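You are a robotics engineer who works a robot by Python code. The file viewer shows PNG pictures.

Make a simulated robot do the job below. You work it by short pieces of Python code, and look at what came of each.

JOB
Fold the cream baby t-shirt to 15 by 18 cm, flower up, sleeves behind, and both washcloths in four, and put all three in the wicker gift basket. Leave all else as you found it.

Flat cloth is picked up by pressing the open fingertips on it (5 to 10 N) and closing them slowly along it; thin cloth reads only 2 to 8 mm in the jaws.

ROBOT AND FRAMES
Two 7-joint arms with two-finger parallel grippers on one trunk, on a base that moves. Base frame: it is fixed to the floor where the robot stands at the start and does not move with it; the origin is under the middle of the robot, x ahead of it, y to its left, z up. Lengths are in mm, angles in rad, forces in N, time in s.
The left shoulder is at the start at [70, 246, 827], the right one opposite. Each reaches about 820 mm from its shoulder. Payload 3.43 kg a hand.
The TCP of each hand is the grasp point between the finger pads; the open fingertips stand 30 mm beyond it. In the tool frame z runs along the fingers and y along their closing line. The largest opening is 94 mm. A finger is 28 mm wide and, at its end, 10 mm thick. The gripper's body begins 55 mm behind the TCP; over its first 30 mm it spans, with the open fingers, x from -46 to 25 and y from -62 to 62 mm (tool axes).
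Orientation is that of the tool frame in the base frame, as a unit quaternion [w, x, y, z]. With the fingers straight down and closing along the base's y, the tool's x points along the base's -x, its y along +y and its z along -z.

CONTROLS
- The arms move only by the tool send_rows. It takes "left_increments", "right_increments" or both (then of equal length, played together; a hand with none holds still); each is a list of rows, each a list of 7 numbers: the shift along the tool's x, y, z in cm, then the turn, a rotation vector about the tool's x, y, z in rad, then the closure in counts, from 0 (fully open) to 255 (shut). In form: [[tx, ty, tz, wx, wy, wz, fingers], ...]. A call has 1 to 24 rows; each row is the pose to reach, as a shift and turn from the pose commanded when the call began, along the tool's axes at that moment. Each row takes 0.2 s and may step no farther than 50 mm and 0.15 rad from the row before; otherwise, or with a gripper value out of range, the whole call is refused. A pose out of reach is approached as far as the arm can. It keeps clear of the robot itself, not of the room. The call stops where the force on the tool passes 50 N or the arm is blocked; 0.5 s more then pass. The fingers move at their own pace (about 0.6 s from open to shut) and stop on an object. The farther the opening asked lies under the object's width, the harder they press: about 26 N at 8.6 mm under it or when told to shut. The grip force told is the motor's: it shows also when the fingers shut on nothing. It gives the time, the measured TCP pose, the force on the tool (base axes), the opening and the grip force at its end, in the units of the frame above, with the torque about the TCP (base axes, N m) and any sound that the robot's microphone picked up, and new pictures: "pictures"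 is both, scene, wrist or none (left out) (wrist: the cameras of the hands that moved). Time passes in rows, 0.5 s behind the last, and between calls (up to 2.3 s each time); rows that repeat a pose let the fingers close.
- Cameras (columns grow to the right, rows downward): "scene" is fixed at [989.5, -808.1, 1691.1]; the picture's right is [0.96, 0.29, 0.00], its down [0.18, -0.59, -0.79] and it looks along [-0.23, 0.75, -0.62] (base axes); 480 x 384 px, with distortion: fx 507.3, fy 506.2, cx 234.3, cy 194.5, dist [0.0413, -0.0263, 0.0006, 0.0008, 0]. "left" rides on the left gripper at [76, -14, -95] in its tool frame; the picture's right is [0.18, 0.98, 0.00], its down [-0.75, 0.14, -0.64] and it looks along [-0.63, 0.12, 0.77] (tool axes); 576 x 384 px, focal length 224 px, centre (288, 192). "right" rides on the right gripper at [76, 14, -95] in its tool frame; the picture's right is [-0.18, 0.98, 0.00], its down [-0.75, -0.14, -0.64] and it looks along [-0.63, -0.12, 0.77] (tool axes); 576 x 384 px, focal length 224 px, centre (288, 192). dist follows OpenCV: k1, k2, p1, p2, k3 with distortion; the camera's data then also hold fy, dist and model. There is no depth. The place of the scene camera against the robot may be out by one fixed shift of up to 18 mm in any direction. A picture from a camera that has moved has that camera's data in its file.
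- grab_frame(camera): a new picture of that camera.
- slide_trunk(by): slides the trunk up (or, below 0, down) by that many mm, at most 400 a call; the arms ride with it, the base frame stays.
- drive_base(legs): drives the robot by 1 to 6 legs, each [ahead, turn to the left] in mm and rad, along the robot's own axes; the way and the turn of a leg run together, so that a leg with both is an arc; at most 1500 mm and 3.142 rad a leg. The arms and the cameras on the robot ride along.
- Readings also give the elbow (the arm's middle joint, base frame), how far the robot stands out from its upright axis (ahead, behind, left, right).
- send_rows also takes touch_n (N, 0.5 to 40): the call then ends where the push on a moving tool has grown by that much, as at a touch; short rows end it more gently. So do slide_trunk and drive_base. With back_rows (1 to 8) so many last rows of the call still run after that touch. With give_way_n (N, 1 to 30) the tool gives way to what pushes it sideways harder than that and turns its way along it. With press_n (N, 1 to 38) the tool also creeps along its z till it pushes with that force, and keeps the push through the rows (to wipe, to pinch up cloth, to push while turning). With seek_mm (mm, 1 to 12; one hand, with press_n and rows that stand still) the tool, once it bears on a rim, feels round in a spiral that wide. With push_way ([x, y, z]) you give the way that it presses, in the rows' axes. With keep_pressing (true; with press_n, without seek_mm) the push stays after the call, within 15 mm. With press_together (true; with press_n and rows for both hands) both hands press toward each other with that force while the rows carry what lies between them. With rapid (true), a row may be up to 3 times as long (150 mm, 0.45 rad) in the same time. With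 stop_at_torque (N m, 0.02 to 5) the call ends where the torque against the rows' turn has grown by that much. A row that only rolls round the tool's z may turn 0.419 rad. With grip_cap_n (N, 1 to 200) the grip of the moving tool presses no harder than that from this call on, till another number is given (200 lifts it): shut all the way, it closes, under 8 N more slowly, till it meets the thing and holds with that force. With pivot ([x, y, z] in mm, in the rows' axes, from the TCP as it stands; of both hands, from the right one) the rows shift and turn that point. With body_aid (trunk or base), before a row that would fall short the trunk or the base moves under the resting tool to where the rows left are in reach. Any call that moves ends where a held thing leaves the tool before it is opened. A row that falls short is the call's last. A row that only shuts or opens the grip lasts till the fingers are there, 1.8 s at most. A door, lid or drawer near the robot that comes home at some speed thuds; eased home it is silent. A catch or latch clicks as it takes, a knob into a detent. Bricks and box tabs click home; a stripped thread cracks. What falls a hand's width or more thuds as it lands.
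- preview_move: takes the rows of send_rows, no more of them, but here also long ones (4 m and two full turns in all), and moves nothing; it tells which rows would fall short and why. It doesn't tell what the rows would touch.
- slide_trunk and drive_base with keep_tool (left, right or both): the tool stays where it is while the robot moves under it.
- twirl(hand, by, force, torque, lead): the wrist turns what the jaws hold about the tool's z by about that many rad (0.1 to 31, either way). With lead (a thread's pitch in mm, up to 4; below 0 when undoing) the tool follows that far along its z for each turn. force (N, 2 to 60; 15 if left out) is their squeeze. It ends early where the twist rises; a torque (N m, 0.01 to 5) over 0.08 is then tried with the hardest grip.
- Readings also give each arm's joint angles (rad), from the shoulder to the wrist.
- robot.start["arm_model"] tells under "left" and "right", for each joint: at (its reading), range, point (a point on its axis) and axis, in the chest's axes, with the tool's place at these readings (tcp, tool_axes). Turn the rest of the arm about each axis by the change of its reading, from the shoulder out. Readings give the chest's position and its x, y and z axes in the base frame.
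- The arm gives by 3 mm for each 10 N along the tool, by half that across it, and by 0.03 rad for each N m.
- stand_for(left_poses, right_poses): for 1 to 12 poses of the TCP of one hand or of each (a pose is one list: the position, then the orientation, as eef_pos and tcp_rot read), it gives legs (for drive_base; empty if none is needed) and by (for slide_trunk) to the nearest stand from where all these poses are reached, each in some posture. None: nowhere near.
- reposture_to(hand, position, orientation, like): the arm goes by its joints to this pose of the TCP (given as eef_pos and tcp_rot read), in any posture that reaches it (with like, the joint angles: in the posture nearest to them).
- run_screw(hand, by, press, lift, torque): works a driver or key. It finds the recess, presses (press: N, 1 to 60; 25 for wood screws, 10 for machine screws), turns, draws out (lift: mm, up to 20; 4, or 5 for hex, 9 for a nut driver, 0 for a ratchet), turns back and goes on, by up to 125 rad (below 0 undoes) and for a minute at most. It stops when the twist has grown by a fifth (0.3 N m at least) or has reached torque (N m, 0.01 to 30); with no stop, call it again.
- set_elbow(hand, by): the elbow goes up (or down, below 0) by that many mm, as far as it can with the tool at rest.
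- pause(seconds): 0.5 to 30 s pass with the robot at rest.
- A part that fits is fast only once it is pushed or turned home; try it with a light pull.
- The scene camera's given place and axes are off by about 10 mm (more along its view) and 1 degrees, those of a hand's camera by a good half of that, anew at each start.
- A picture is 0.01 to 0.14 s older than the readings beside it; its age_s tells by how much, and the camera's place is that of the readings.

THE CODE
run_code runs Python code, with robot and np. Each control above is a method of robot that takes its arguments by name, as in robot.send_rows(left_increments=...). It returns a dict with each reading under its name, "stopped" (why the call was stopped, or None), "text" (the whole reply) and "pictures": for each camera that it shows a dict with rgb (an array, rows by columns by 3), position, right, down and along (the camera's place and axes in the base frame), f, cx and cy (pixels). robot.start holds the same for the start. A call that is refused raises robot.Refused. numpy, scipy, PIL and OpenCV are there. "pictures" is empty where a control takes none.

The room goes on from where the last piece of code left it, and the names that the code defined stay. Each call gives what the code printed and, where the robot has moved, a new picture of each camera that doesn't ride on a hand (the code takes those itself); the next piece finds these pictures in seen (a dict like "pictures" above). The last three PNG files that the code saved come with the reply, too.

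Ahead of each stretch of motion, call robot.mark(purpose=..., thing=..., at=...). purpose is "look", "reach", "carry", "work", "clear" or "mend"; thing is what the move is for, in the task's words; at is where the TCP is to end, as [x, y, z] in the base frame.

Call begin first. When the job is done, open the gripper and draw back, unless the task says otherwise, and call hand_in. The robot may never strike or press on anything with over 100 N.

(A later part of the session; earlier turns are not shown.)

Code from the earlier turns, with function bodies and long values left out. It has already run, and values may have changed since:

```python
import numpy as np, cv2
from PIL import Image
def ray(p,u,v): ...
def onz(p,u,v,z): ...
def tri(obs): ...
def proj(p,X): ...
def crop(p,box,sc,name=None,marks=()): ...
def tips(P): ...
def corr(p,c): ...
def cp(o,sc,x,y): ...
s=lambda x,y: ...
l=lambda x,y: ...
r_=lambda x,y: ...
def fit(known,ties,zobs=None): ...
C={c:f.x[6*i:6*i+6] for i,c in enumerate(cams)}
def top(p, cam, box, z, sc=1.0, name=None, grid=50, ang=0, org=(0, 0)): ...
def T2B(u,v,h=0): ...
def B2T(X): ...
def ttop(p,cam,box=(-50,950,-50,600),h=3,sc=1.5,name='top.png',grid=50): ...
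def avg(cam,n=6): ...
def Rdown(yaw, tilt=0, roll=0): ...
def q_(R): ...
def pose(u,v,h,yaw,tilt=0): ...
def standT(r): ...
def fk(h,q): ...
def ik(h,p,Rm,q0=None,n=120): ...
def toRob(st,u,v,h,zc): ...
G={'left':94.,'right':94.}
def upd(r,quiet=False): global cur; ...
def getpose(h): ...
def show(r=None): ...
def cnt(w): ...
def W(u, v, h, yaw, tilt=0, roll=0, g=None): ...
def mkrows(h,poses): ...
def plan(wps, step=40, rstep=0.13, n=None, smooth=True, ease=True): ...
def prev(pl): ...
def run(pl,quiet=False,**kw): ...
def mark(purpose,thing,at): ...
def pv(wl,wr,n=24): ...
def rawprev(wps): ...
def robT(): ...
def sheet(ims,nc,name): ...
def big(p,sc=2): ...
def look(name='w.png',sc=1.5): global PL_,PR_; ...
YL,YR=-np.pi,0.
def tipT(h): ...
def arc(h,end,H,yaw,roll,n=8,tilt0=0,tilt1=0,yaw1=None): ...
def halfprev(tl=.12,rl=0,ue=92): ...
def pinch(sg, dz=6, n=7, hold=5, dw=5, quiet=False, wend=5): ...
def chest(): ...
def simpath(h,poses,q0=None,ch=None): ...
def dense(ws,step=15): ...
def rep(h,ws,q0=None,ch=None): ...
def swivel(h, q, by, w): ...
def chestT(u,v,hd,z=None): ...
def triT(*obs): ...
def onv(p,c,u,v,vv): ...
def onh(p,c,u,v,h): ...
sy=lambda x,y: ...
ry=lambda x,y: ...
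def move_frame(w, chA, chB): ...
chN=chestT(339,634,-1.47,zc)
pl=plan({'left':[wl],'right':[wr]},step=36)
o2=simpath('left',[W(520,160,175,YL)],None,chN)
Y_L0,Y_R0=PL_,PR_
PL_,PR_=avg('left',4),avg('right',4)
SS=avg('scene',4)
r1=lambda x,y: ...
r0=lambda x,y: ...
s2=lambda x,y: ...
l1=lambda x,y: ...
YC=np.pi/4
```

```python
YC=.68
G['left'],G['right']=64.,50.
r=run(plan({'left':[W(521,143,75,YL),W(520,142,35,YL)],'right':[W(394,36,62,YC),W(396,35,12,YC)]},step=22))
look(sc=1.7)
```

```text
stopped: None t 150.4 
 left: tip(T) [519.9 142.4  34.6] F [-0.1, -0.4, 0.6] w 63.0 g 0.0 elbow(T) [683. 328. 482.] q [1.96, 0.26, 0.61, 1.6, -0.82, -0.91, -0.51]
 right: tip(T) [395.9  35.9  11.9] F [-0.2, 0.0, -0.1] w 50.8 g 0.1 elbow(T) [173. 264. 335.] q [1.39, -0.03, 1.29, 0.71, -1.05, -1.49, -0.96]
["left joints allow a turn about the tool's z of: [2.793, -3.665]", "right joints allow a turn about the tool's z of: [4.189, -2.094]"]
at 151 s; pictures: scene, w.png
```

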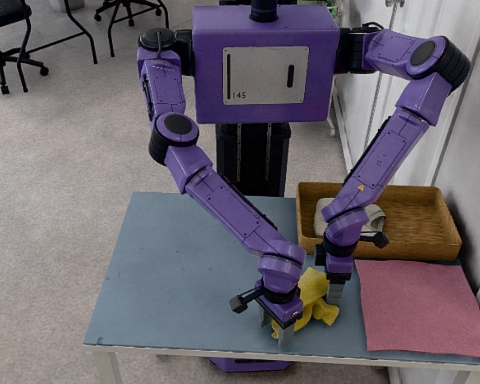

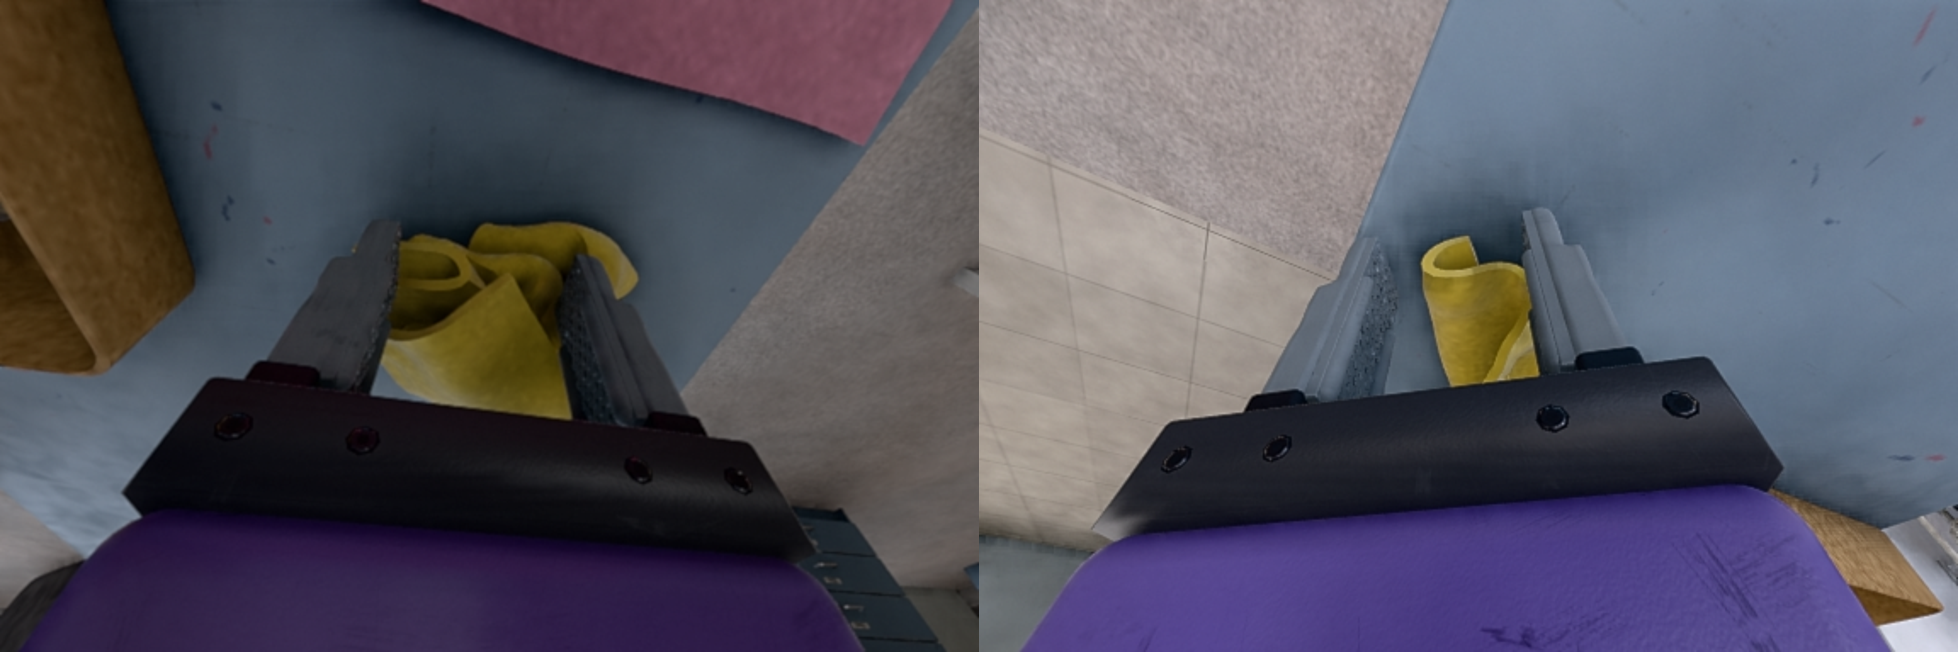

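```python
r=run(plan({'left':[W(520,142,34,YL,g=56),W(520,142,33,YL,g=0)],'right':[W(396,35,4.5,YC,g=48),W(396.5,34.5,4,YC,g=0)]},n=1,ease=False) if False else
  {'left':[W(520,142,34,YL,g=g) for g in (64,58,50,42,34,26,18,0,0,0)],
   'right':[W(396,35,h,YC,g=g) for h,g in ((7,50),(4.5,50),(4,44),(4,38),(4,31),(4,24),(4,17),(4,0),(4,0),(4,0))]})
look(sc=1.7)
```

```text
stopped: None t 160.9 
 left: tip(T) [519.9 141.9  34. ] F [-0.8, -0.6, 0.5] w 7.6 g 22.9 elbow(T) [683. 327. 481.] q [1.96, 0.26, 0.62, 1.6, -0.82, -0.92, -0.51]
 right: tip(T) [396.   34.2   4.4] F [-0.2, -1.0, 2.4] w 7.9 g 4.4 elbow(T) [177. 266. 331.] q [1.37, -0.05, 1.28, 0.68, -1.06, -1.47, -0.98]
["left joints allow a turn about the tool's z of: [2.793, -3.665]", "right joints allow a turn about the tool's z of: [4.189, -2.094]"]
at 161 s; pictures: scene, w.png
```

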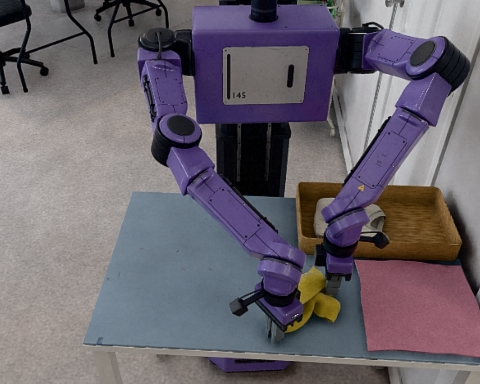

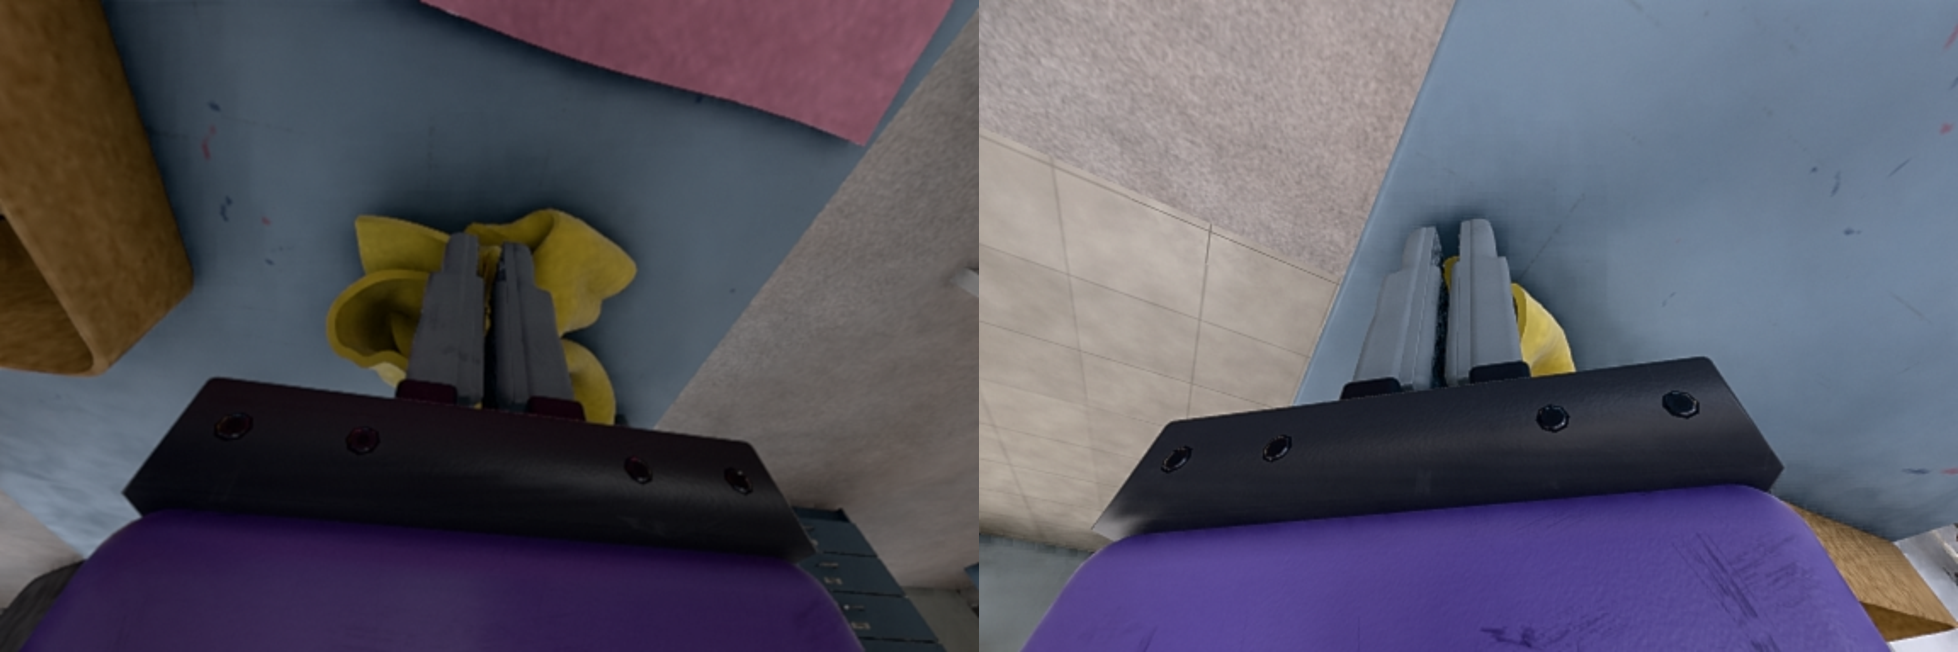

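```python
mark('work','yellow washcloth',T2B(412,285,315))
pl=plan({'left':[W(505,160,120,YL),W(460,205,230,YL),W(412,285,288,YL)],'right':[W(365,65,100,YC*.7),W(300,130,220,YC*.35),W(230,285,288,0)]},step=26)
o=simpath('left',pl['left']);print('max elbow u',max(x[2][0] for x in o))
r=prev(pl)
if 'every row' in r['text'] and max(x[2][0] for x in o)<745:
    r=run(pl)
    look(sc=1.5)
    SS=avg('scene',3);crop(SS,(170,100,350,310),5,'s.png')
```

```text
max elbow u 692.8479020637178
19 rows; every row is in reach
stopped: None t 165.4 
 left: tip(T) [411.7 285.2 287.1] F [-0.4, -0.9, -0.3] w 7.6 g 22.8 elbow(T) [672. 451. 639.] q [2.66, 0.3, 0.94, 2.06, -0.28, -1.29, -0.14]
 right: tip(T) [230.1 285.3 287.1] F [-0.1, -0.4, 0.2] w 3.2 g 25.7 elbow(T) [-95. 371. 520.] q [2.32, 0.94, 1.22, 2.33, -0.52, -1.79, 0.38]
["left joints allow a turn about the tool's z of: [4.189, -3.491]", "right joints allow a turn about the tool's z of: [3.142, -4.189]"]
at 167 s; pictures: scene, w.png, s.png
```

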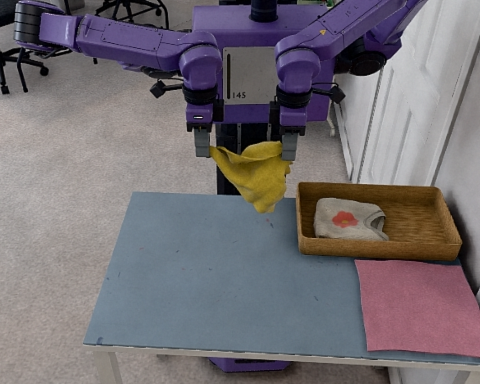

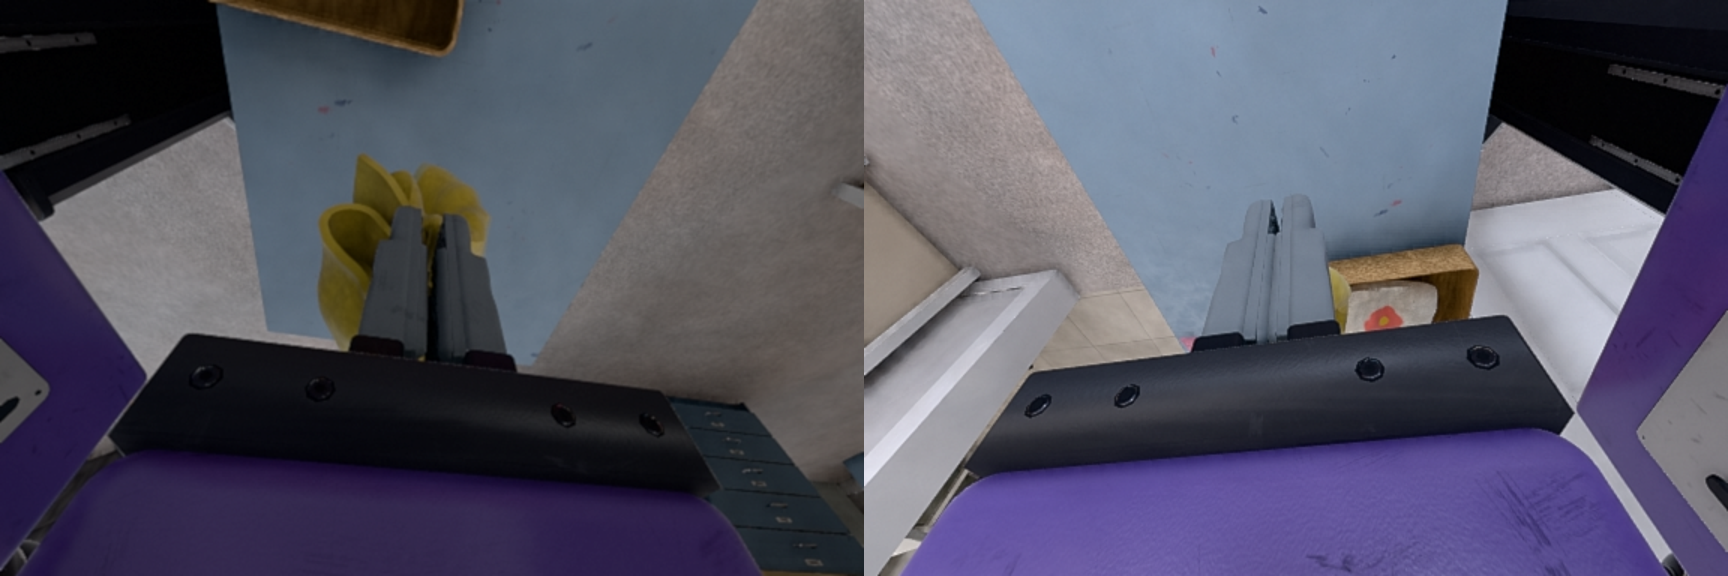

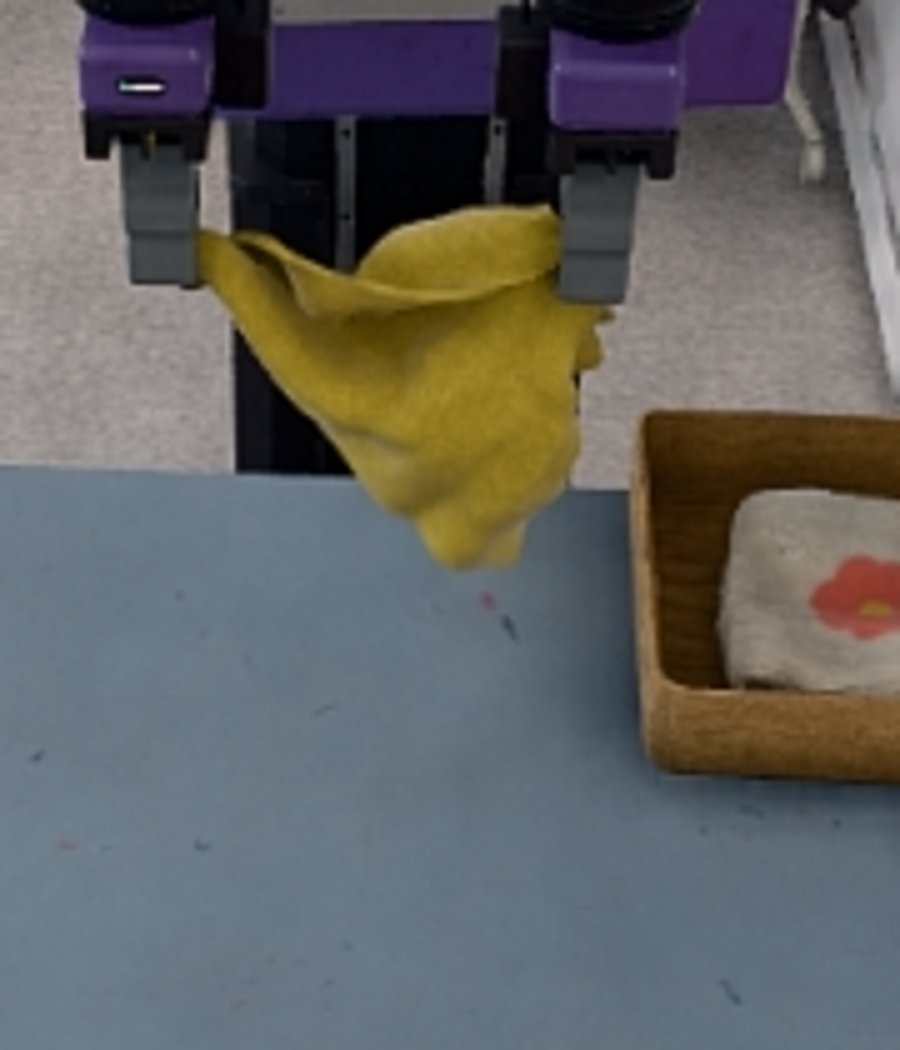

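```python
PL_=avg('left',4);SS=avg('scene',4)
def gain(im,g=1.6): return Image.fromarray(np.clip(np.asarray(im)*g,0,255).astype('u1'))
sheet([gain(crop(PL_,(195,85,355,250),6)),gain(crop(SS,(200,128,305,222),10),1.2)],2,'y.png')
```

```text
at 168 s; pictures: none, as the robot has not moved
```

View /workdir/runs/start0/y.png

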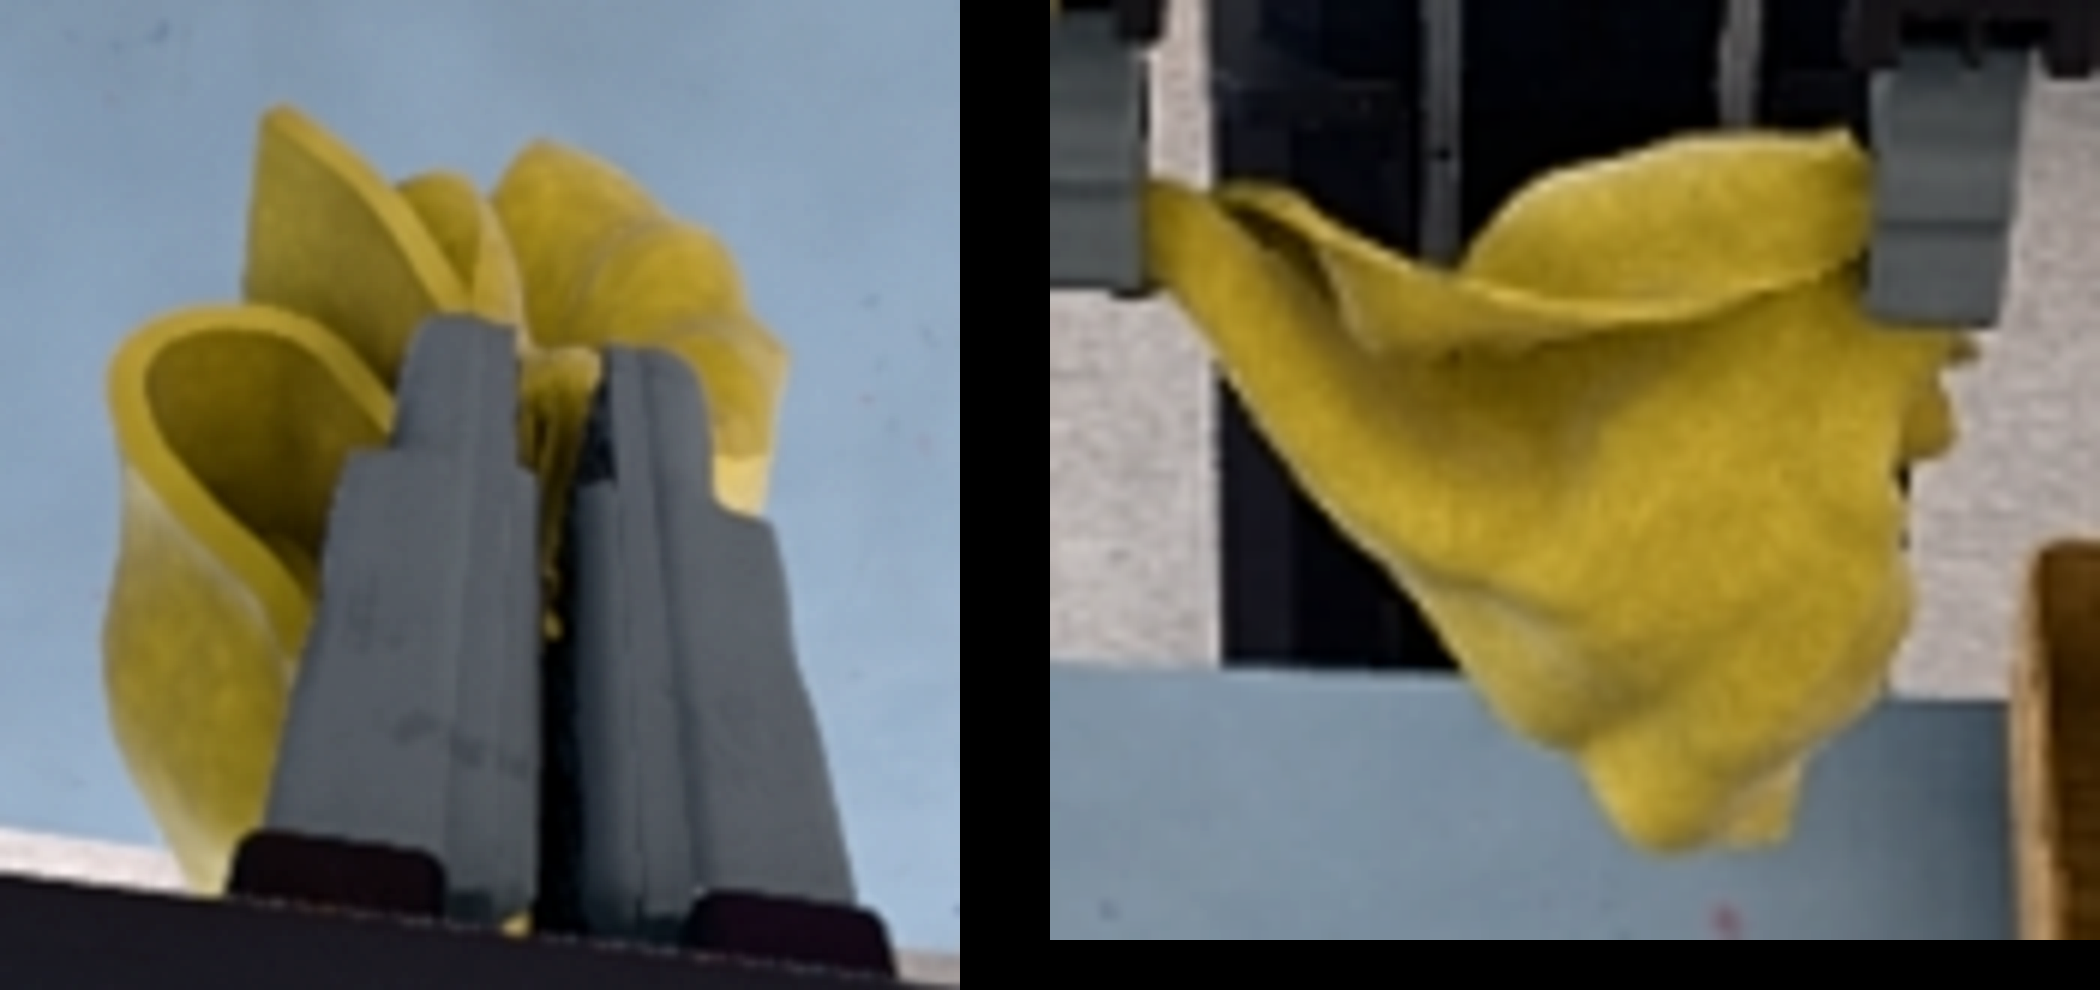

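```python
mark('mend','yellow washcloth',T2B(440,250,200))
pl=plan({'left':[W(365,280,200,YL,.1)],'right':[W(230,280,305,0)]},step=24)
r=run(pl,quiet=True)
pl=plan({'left':[W(368,280,200,YL,.1,g=50),W(400,270,200,YL,.3),W(440,255,175,YL,.55)],'right':[W(230,280,306,0),W(230,275,335,0),W(230,265,365,0)]},step=16)
o=simpath('left',pl['left']);print('max elbow u',max(x[2][0] for x in o))
r=prev(pl)
if 'every row' in r['text'] and max(x[2][0] for x in o)<745:
    r=run(pl)
    look('w1.png',sc=1.5)
    SS=avg('scene',3);crop(SS,(160,90,340,300),5,'s1.png')
```

```text
max elbow u 800.7288910393959
8 rows; every row is in reach
at 170 s; pictures: scene
```

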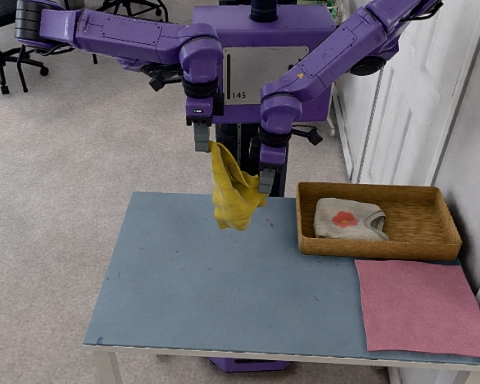

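```python
G['left']=0.
pl=plan({'left':[W(367,280,200,YL,.1,g=50),W(380,275,200,YL,.15),W(385,262,185,YL,.25)],'right':[W(230,280,306,0),W(210,275,335,0),W(185,262,365,0)]},step=16)
pl={h:[(W(366,280,200,YL,.1,g=50) if h=='left' else W(230,280,305,0,g=0))]+[(p,R,50. if h=='left' else 0.) for p,R,g in ps] for h,ps in pl.items()}
o=simpath('left',pl['left']);print('max elbow u',max(x[2][0] for x in o))
r=prev(pl)
if 'every row' in r['text'] and max(x[2][0] for x in o)<745:
    r=run(pl)
    look('w1.png',sc=1.5)
    SS=avg('scene',3);crop(SS,(140,80,320,290),5,'s1.png')
```

```text
max elbow u 686.4956401457321
7 rows; every row is in reach
stopped: None t 173.1 
 left: tip(T) [385.2 262.  184.5] F [0.2, 0.3, 1.0] w 50.4 g 0.0 elbow(T) [686. 391. 587.] q [2.38, 0.31, 0.83, 2.1, -0.62, -0.81, -0.28]
 right: tip(T) [184.7 261.4 365.3] F [0.2, -0.3, -0.8] w 3.2 g 26.2 elbow(T) [-115.  405.  527.] q [2.49, 1.03, 1.22, 2.17, -0.24, -2.08, 0.34]
["left joints allow a turn about the tool's z of: [3.316, -3.665]", "right joints allow a turn about the tool's z of: [2.967, -4.014]"]
at 175 s; pictures: scene, w1.png, s1.png
```

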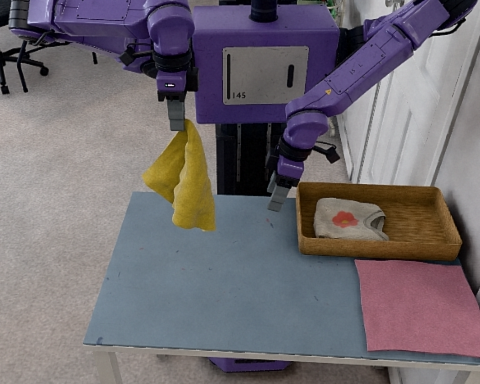

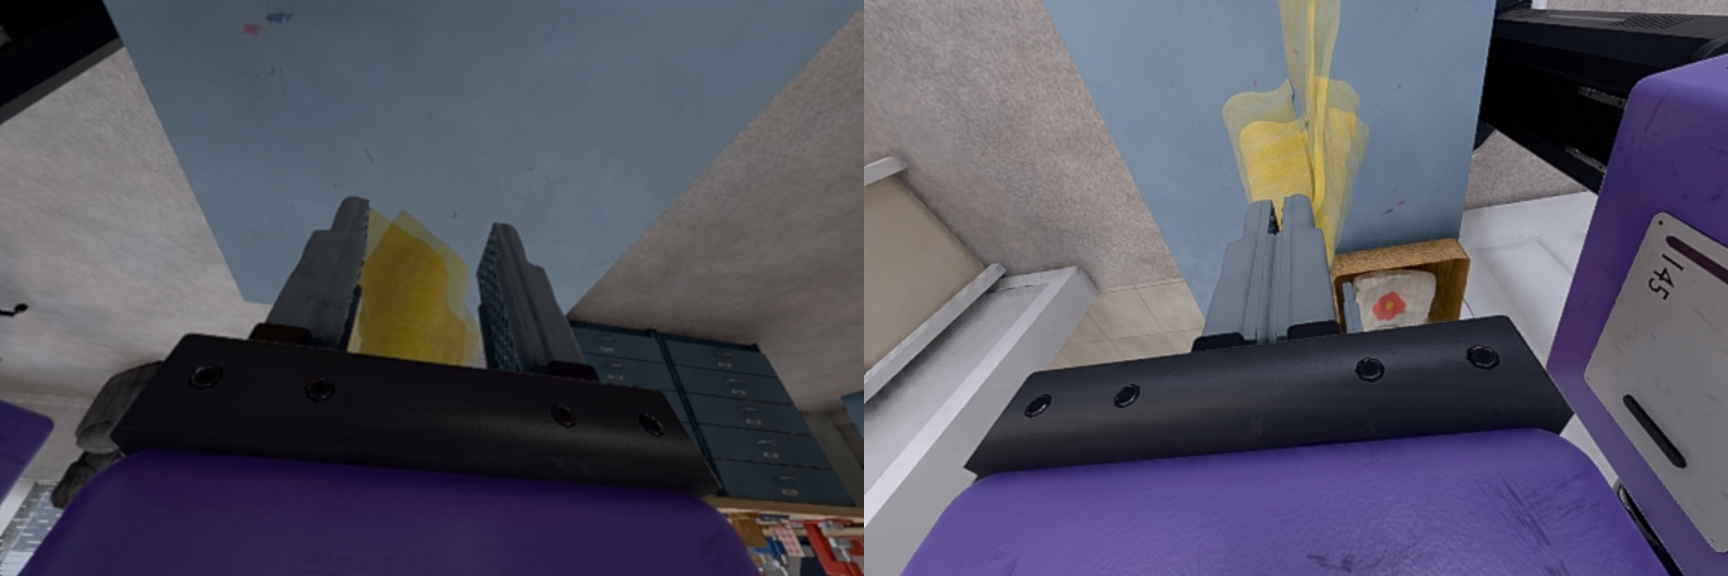

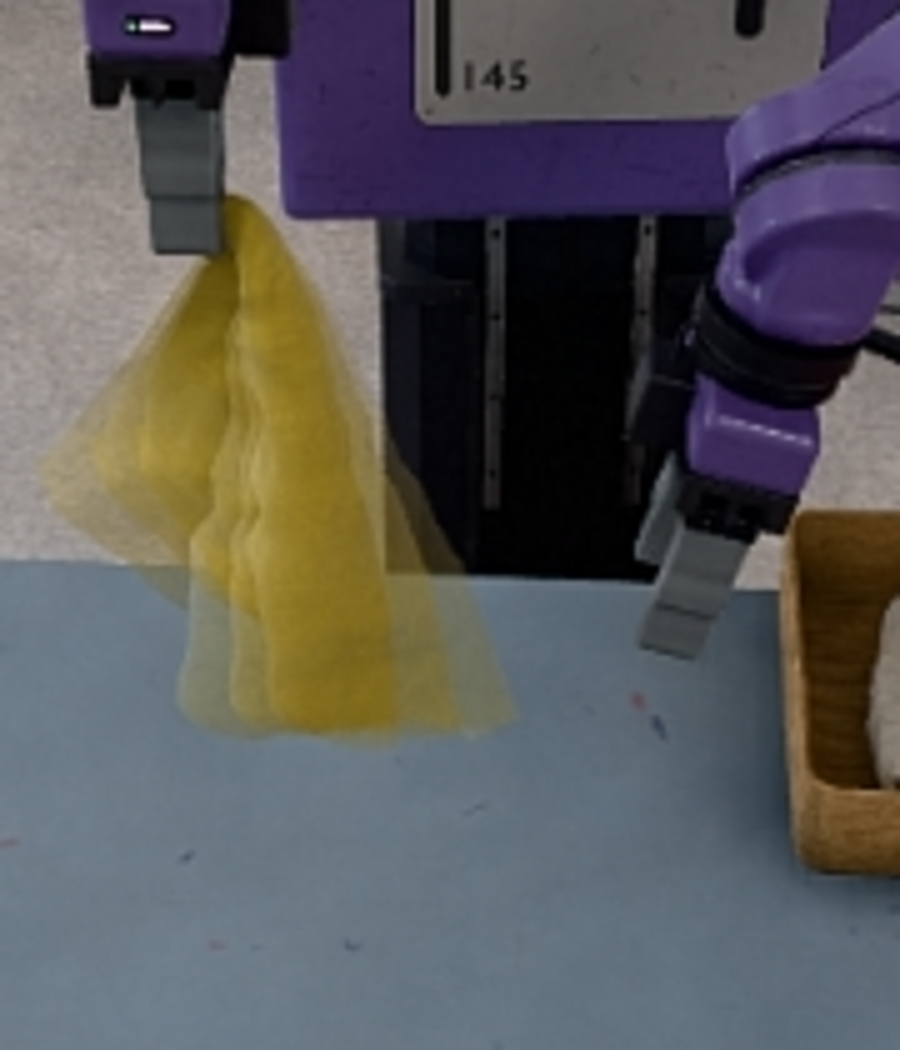

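```python
r=upd(robot.pause(seconds=6),True)
a=robot.grab_frame(camera='scene')['pictures']['scene'];PL_=robot.grab_frame(camera='left')['pictures']['left'];PR_=robot.grab_frame(camera='right')['pictures']['right'];SS=robot.grab_frame(camera='scene')['pictures']['scene']
sheet([crop(a,(130,105,240,245),6),crop(SS,(130,105,240,245),6),gain(crop(PL_,(200,100,370,260),4)),crop(PR_,(200,0,370,200),4)],4,'y2.png')
```

```text
at 183 s; pictures: scene
```

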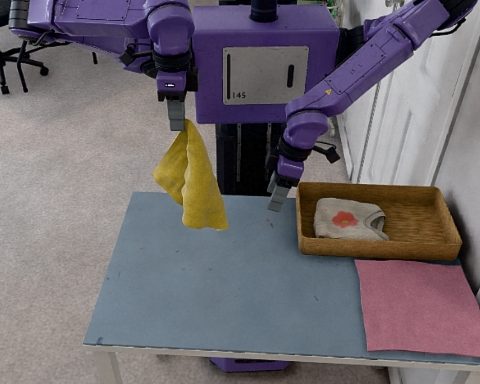

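View /workdir/runs/start0/y2.png

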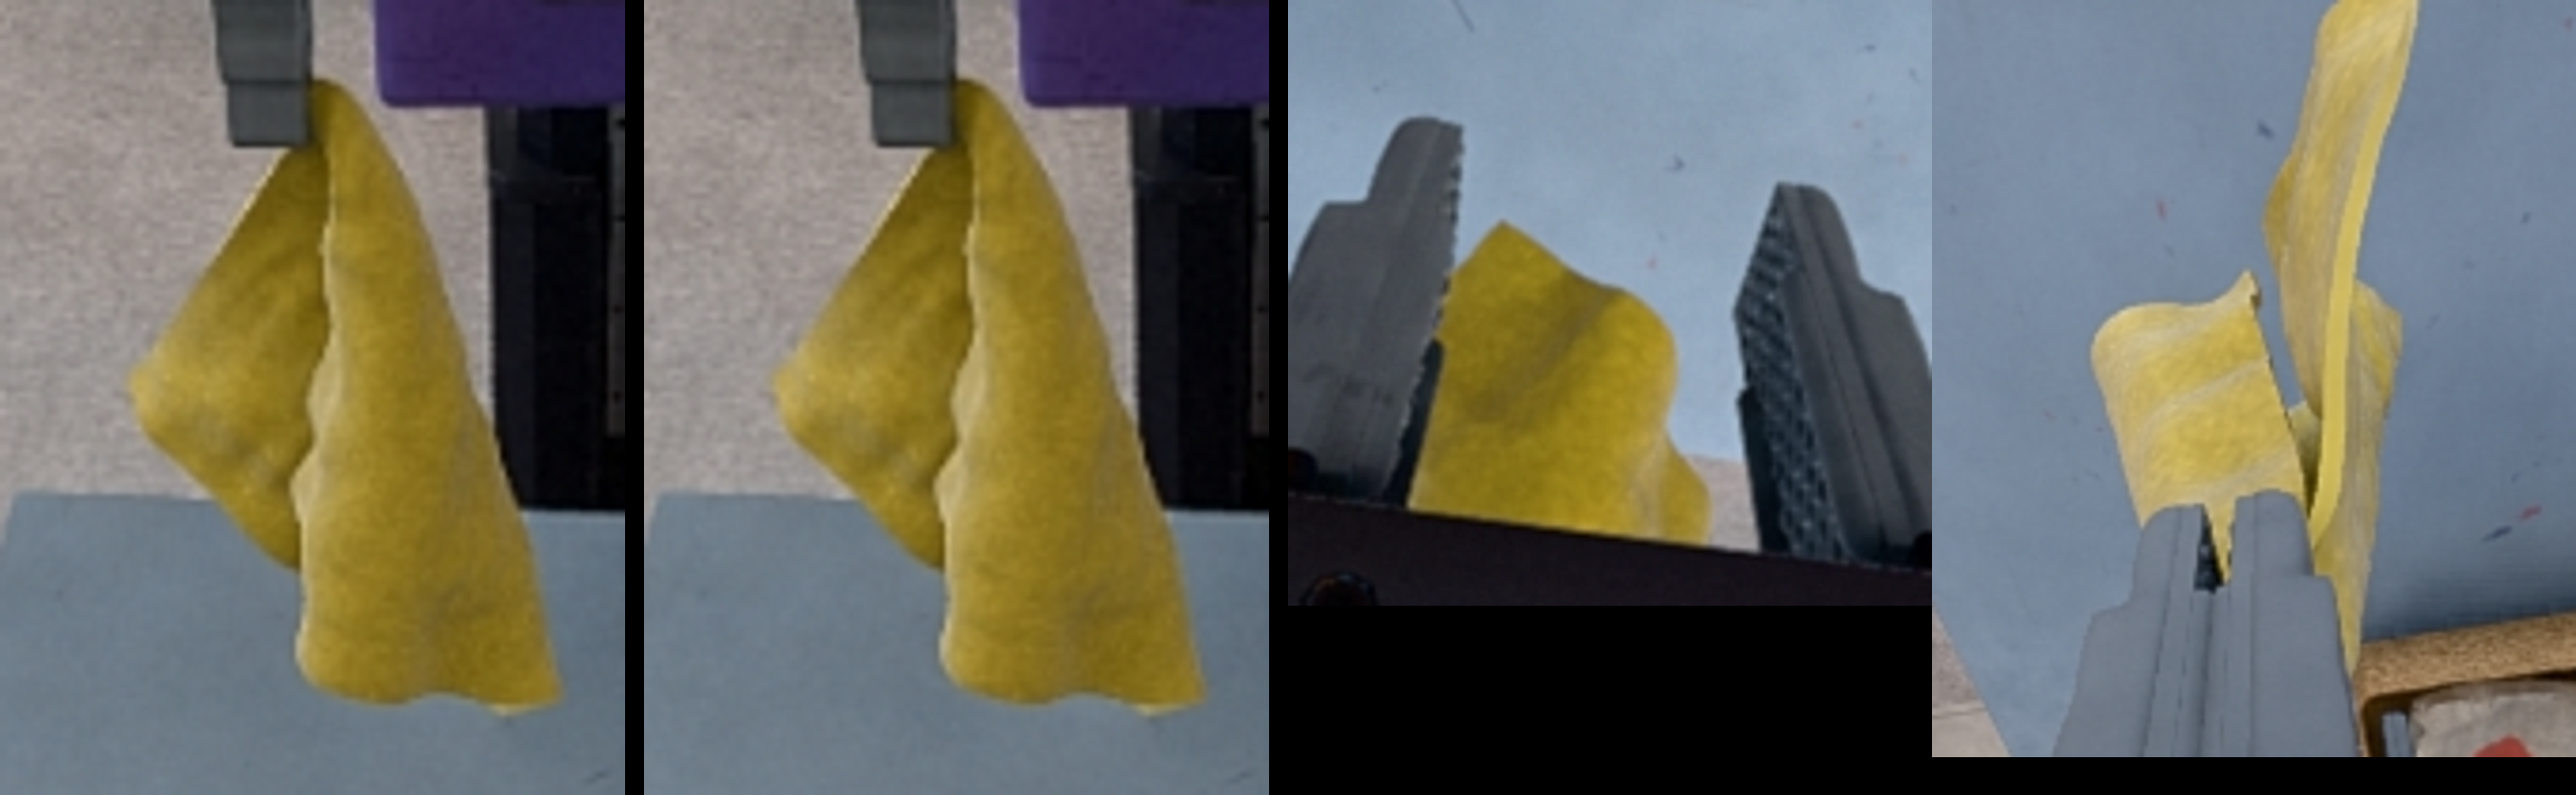

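```python
k=2576/2720
sA=cp((130,105),6*k,130,385)
oo,dd_=ray(corr(SS,C['scene']),*sA)
for t in np.arange(1080,1240,15):
    X=oo+dd_*t;print(B2T(X).round(),np.round(proj(corr(PR_,C['right']),X)),round(np.linalg.norm(B2T(X)-[197,261,372])))
print(triT((SS,'scene',*cp((130,105),6*k,510,715)),(PL_,'left',*cp((200,100),4*k,1503-1288,222))))
print(triT((SS,'scene',*cp((130,105),6*k,560,700)),(PL_,'left',*cp((200,100),4*k,1503-1288,222))))
crop(PR_,(220,0,400,180),6,'r.png')
```

```text
[127. 239. 267.] [242.  33.] 128
[125. 251. 258.] [256.  24.] 136
[122. 263. 249.] [269.  16.] 144
[119. 274. 240.] [282.   8.] 154
[116. 286. 231.] [295.   1.] 165
[113. 298. 222.] [307.  -7.] 176
[110. 309. 213.] [319. -14.] 187
[107. 321. 204.] [330. -20.] 200
[105. 333. 195.] [341. -27.] 212
[102. 344. 186.] [351. -33.] 225
[ 99. 356. 177.] [361. -39.] 238
(array([261., 287.,  64.]), [3.4, 3.4])
(array([281., 284.,  80.]), [6.3, 6.3])
at 183 s; pictures: r.png
```

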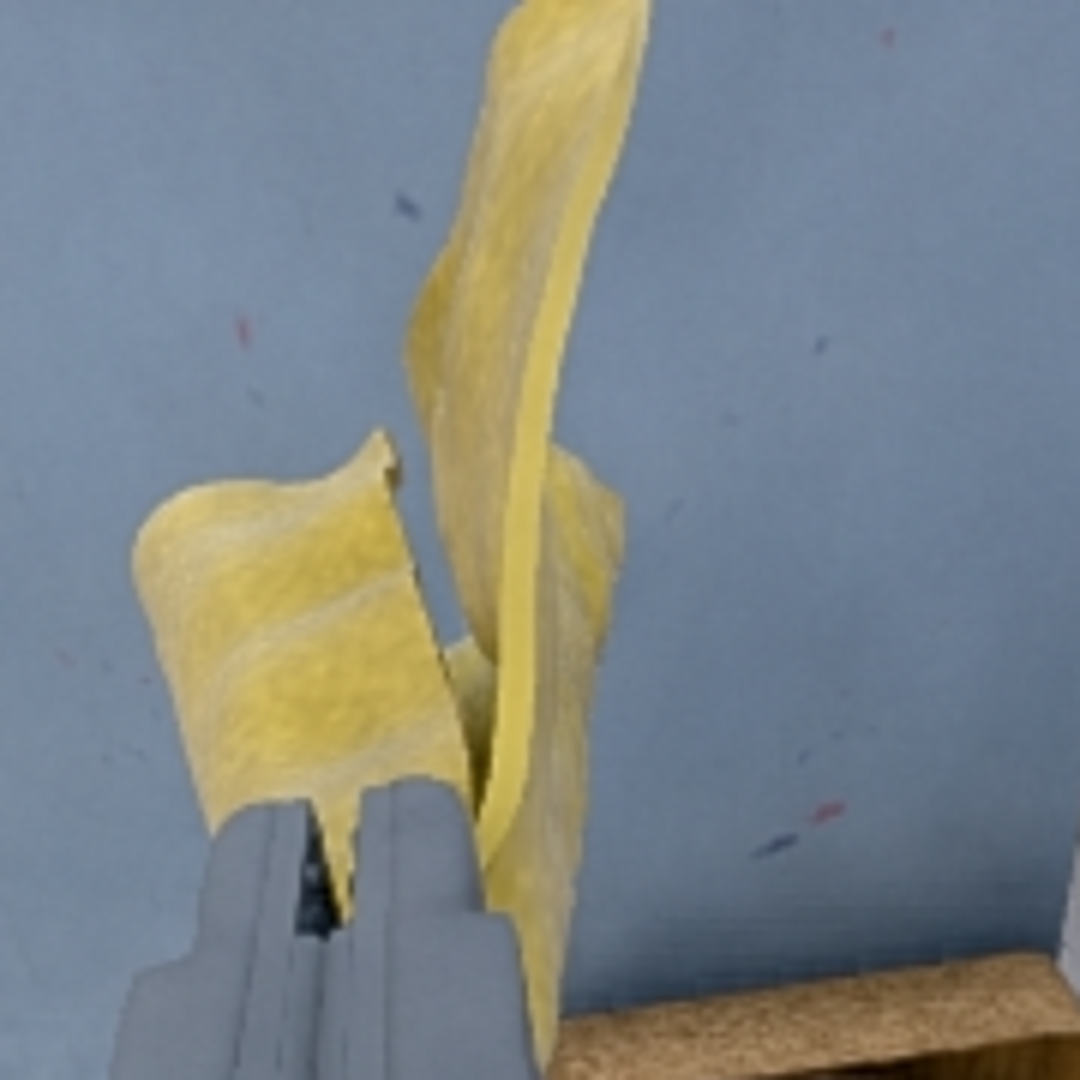

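```python
mark('mend','yellow washcloth',T2B(290,245,230))
YA=.31-np.pi
pl=plan({'left':[W(400,275,205,YL+.15,.5),W(400,280,225,YA,.75,g=56)],'right':[W(192,240,365,-1.1),W(200,215,365,-2.2)]},step=16,rstep=.125)
o=simpath('left',pl['left']);print('max elbow u',max(x[2][0] for x in o),o[-1][0])
o2=simpath('left',dense([pl['left'][-1],W(275,240,195,YA,.8)]),o[-1][0]);print(o2[-1])
r=prev(pl)
if 'every row' in r['text'] and max(x[2][0] for x in o)<750:
    r=run(pl)
    r=upd(robot.pause(seconds=4),True)
    SS,PL_,PR_=avg('scene',2),avg('left',2),avg('right',2)
    sheet([crop(SS,(140,110,290,270),5),gain(big(PL_,1.7))],2,'y2.png')
```

```text
max elbow u 789.6028330311215 [ 2.53  0.72  0.61  2.45 -0.88 -0.26 -0.28]
(array([ 2.37,  0.15,  0.75,  2.15, -0.85,  0.09, -0.18]), np.float64(8.823285366303768e-06), array([640.97, 378.69, 589.14]), array([425.32, 288.08, 348.31]))
20 rows; every row is in reach
at 183 s; pictures: scene
```

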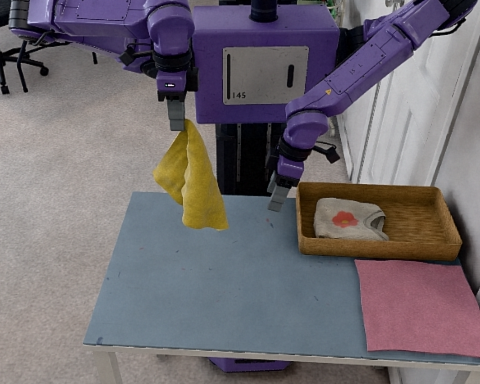

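```python
YA=YL
pl=plan({'left':[W(375,248,205,YL,.38),W(355,232,228,YA,.5,g=56)],'right':[W(175,245,365,-1.25),W(165,230,365,-2.5)]},step=16,rstep=.125)
o=simpath('left',pl['left']);print('max elbow u',max(x[2][0] for x in o),o[-1][0])
o2=simpath('left',dense([pl['left'][-1],W(245,231,192,YA,.55)]),o[-1][0]);print(o2[-1])
r=prev(pl)
if 'every row' in r['text'] and max(x[2][0] for x in o)<750:
    r=run(pl)
    r=upd(robot.pause(seconds=4),True)
    SS,PL_,PR_=avg('scene',2),avg('left',2),avg('right',2)
    sheet([crop(SS,(130,110,290,270),5),gain(big(PL_,1.7))],2,'y2.png')
```

```text
max elbow u 726.7282911356886 [ 2.27  0.47  0.95  2.01 -0.54 -0.8  -0.44]
(array([ 2.14,  0.13,  1.  ,  1.82, -0.59, -0.6 , -0.37]), np.float64(0.0015062353191247805), array([633.99, 341.29, 539.18]), array([359.91, 231.25, 379.54]))
23 rows; every row is in reach
stopped: None t 188.1 
 left: tip(T) [354.9 231.4 228. ] F [1.0, 0.7, 1.0] w 56.2 g 0.1 elbow(T) [726. 386. 556.] q [2.27, 0.46, 0.94, 2.01, -0.54, -0.79, -0.45]
 right: tip(T) [165.4 230.2 364.6] F [-0.2, 0.1, 0.3] w 2.9 g 25.8 elbow(T) [-102.  432.  568.] q [2.78, 0.93, 0.83, 2.08, -0.26, -1.91, 2.53]
["left joints allow a turn about the tool's z of: [3.142, -4.538]", "right joints allow a turn about the tool's z of: [0.524, -6.283]"]
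at 192 s; pictures: scene, y2.png
```

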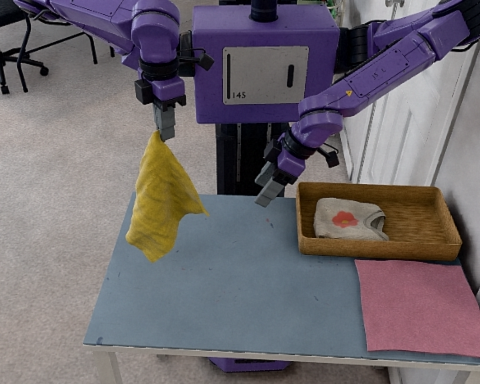

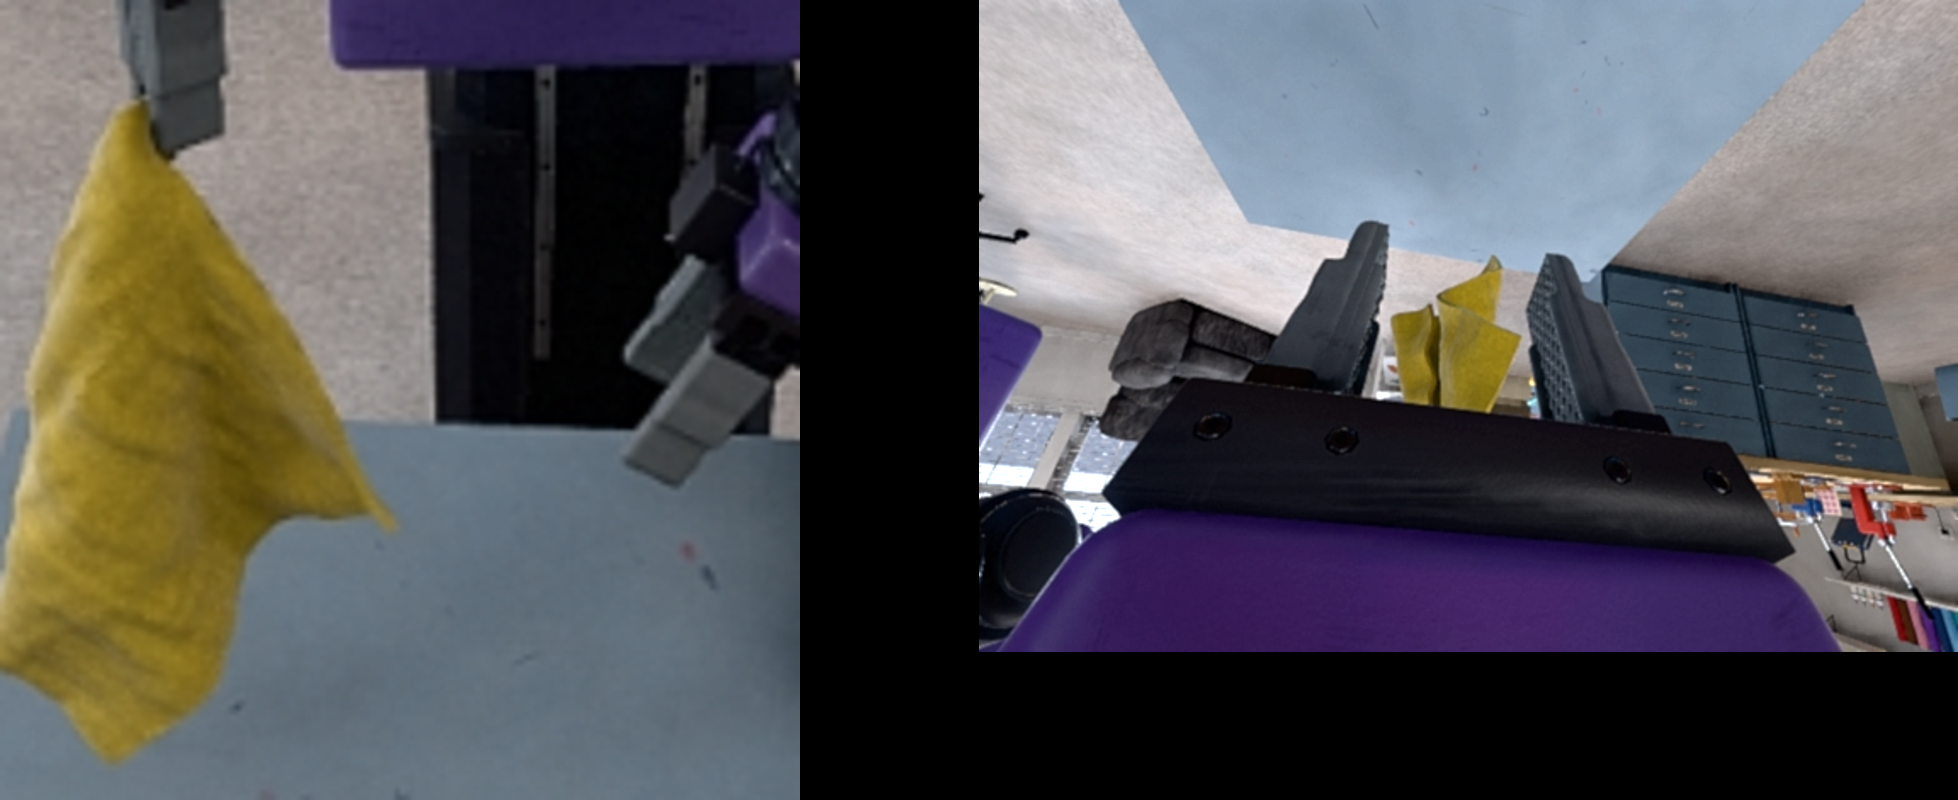

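```python
SS,PL_,PR_=avg('scene',3),avg('left',3),avg('right',3)
sheet([crop(SS,(160,165,220,235),12),gain(crop(PL_,(235,140,335,250),8))],2,'y2.png')
big(PR_,1.7).save('r.png')
A3=triT((SS,'scene',*cp((130,110),5,396,531)),(PL_,'left',(1521-979)/1.7,337/1.7));print(A3)
```

```text
(array([249., 178., 207.]), [1.8, 1.8])
at 192 s; pictures: y2.png, r.png
```

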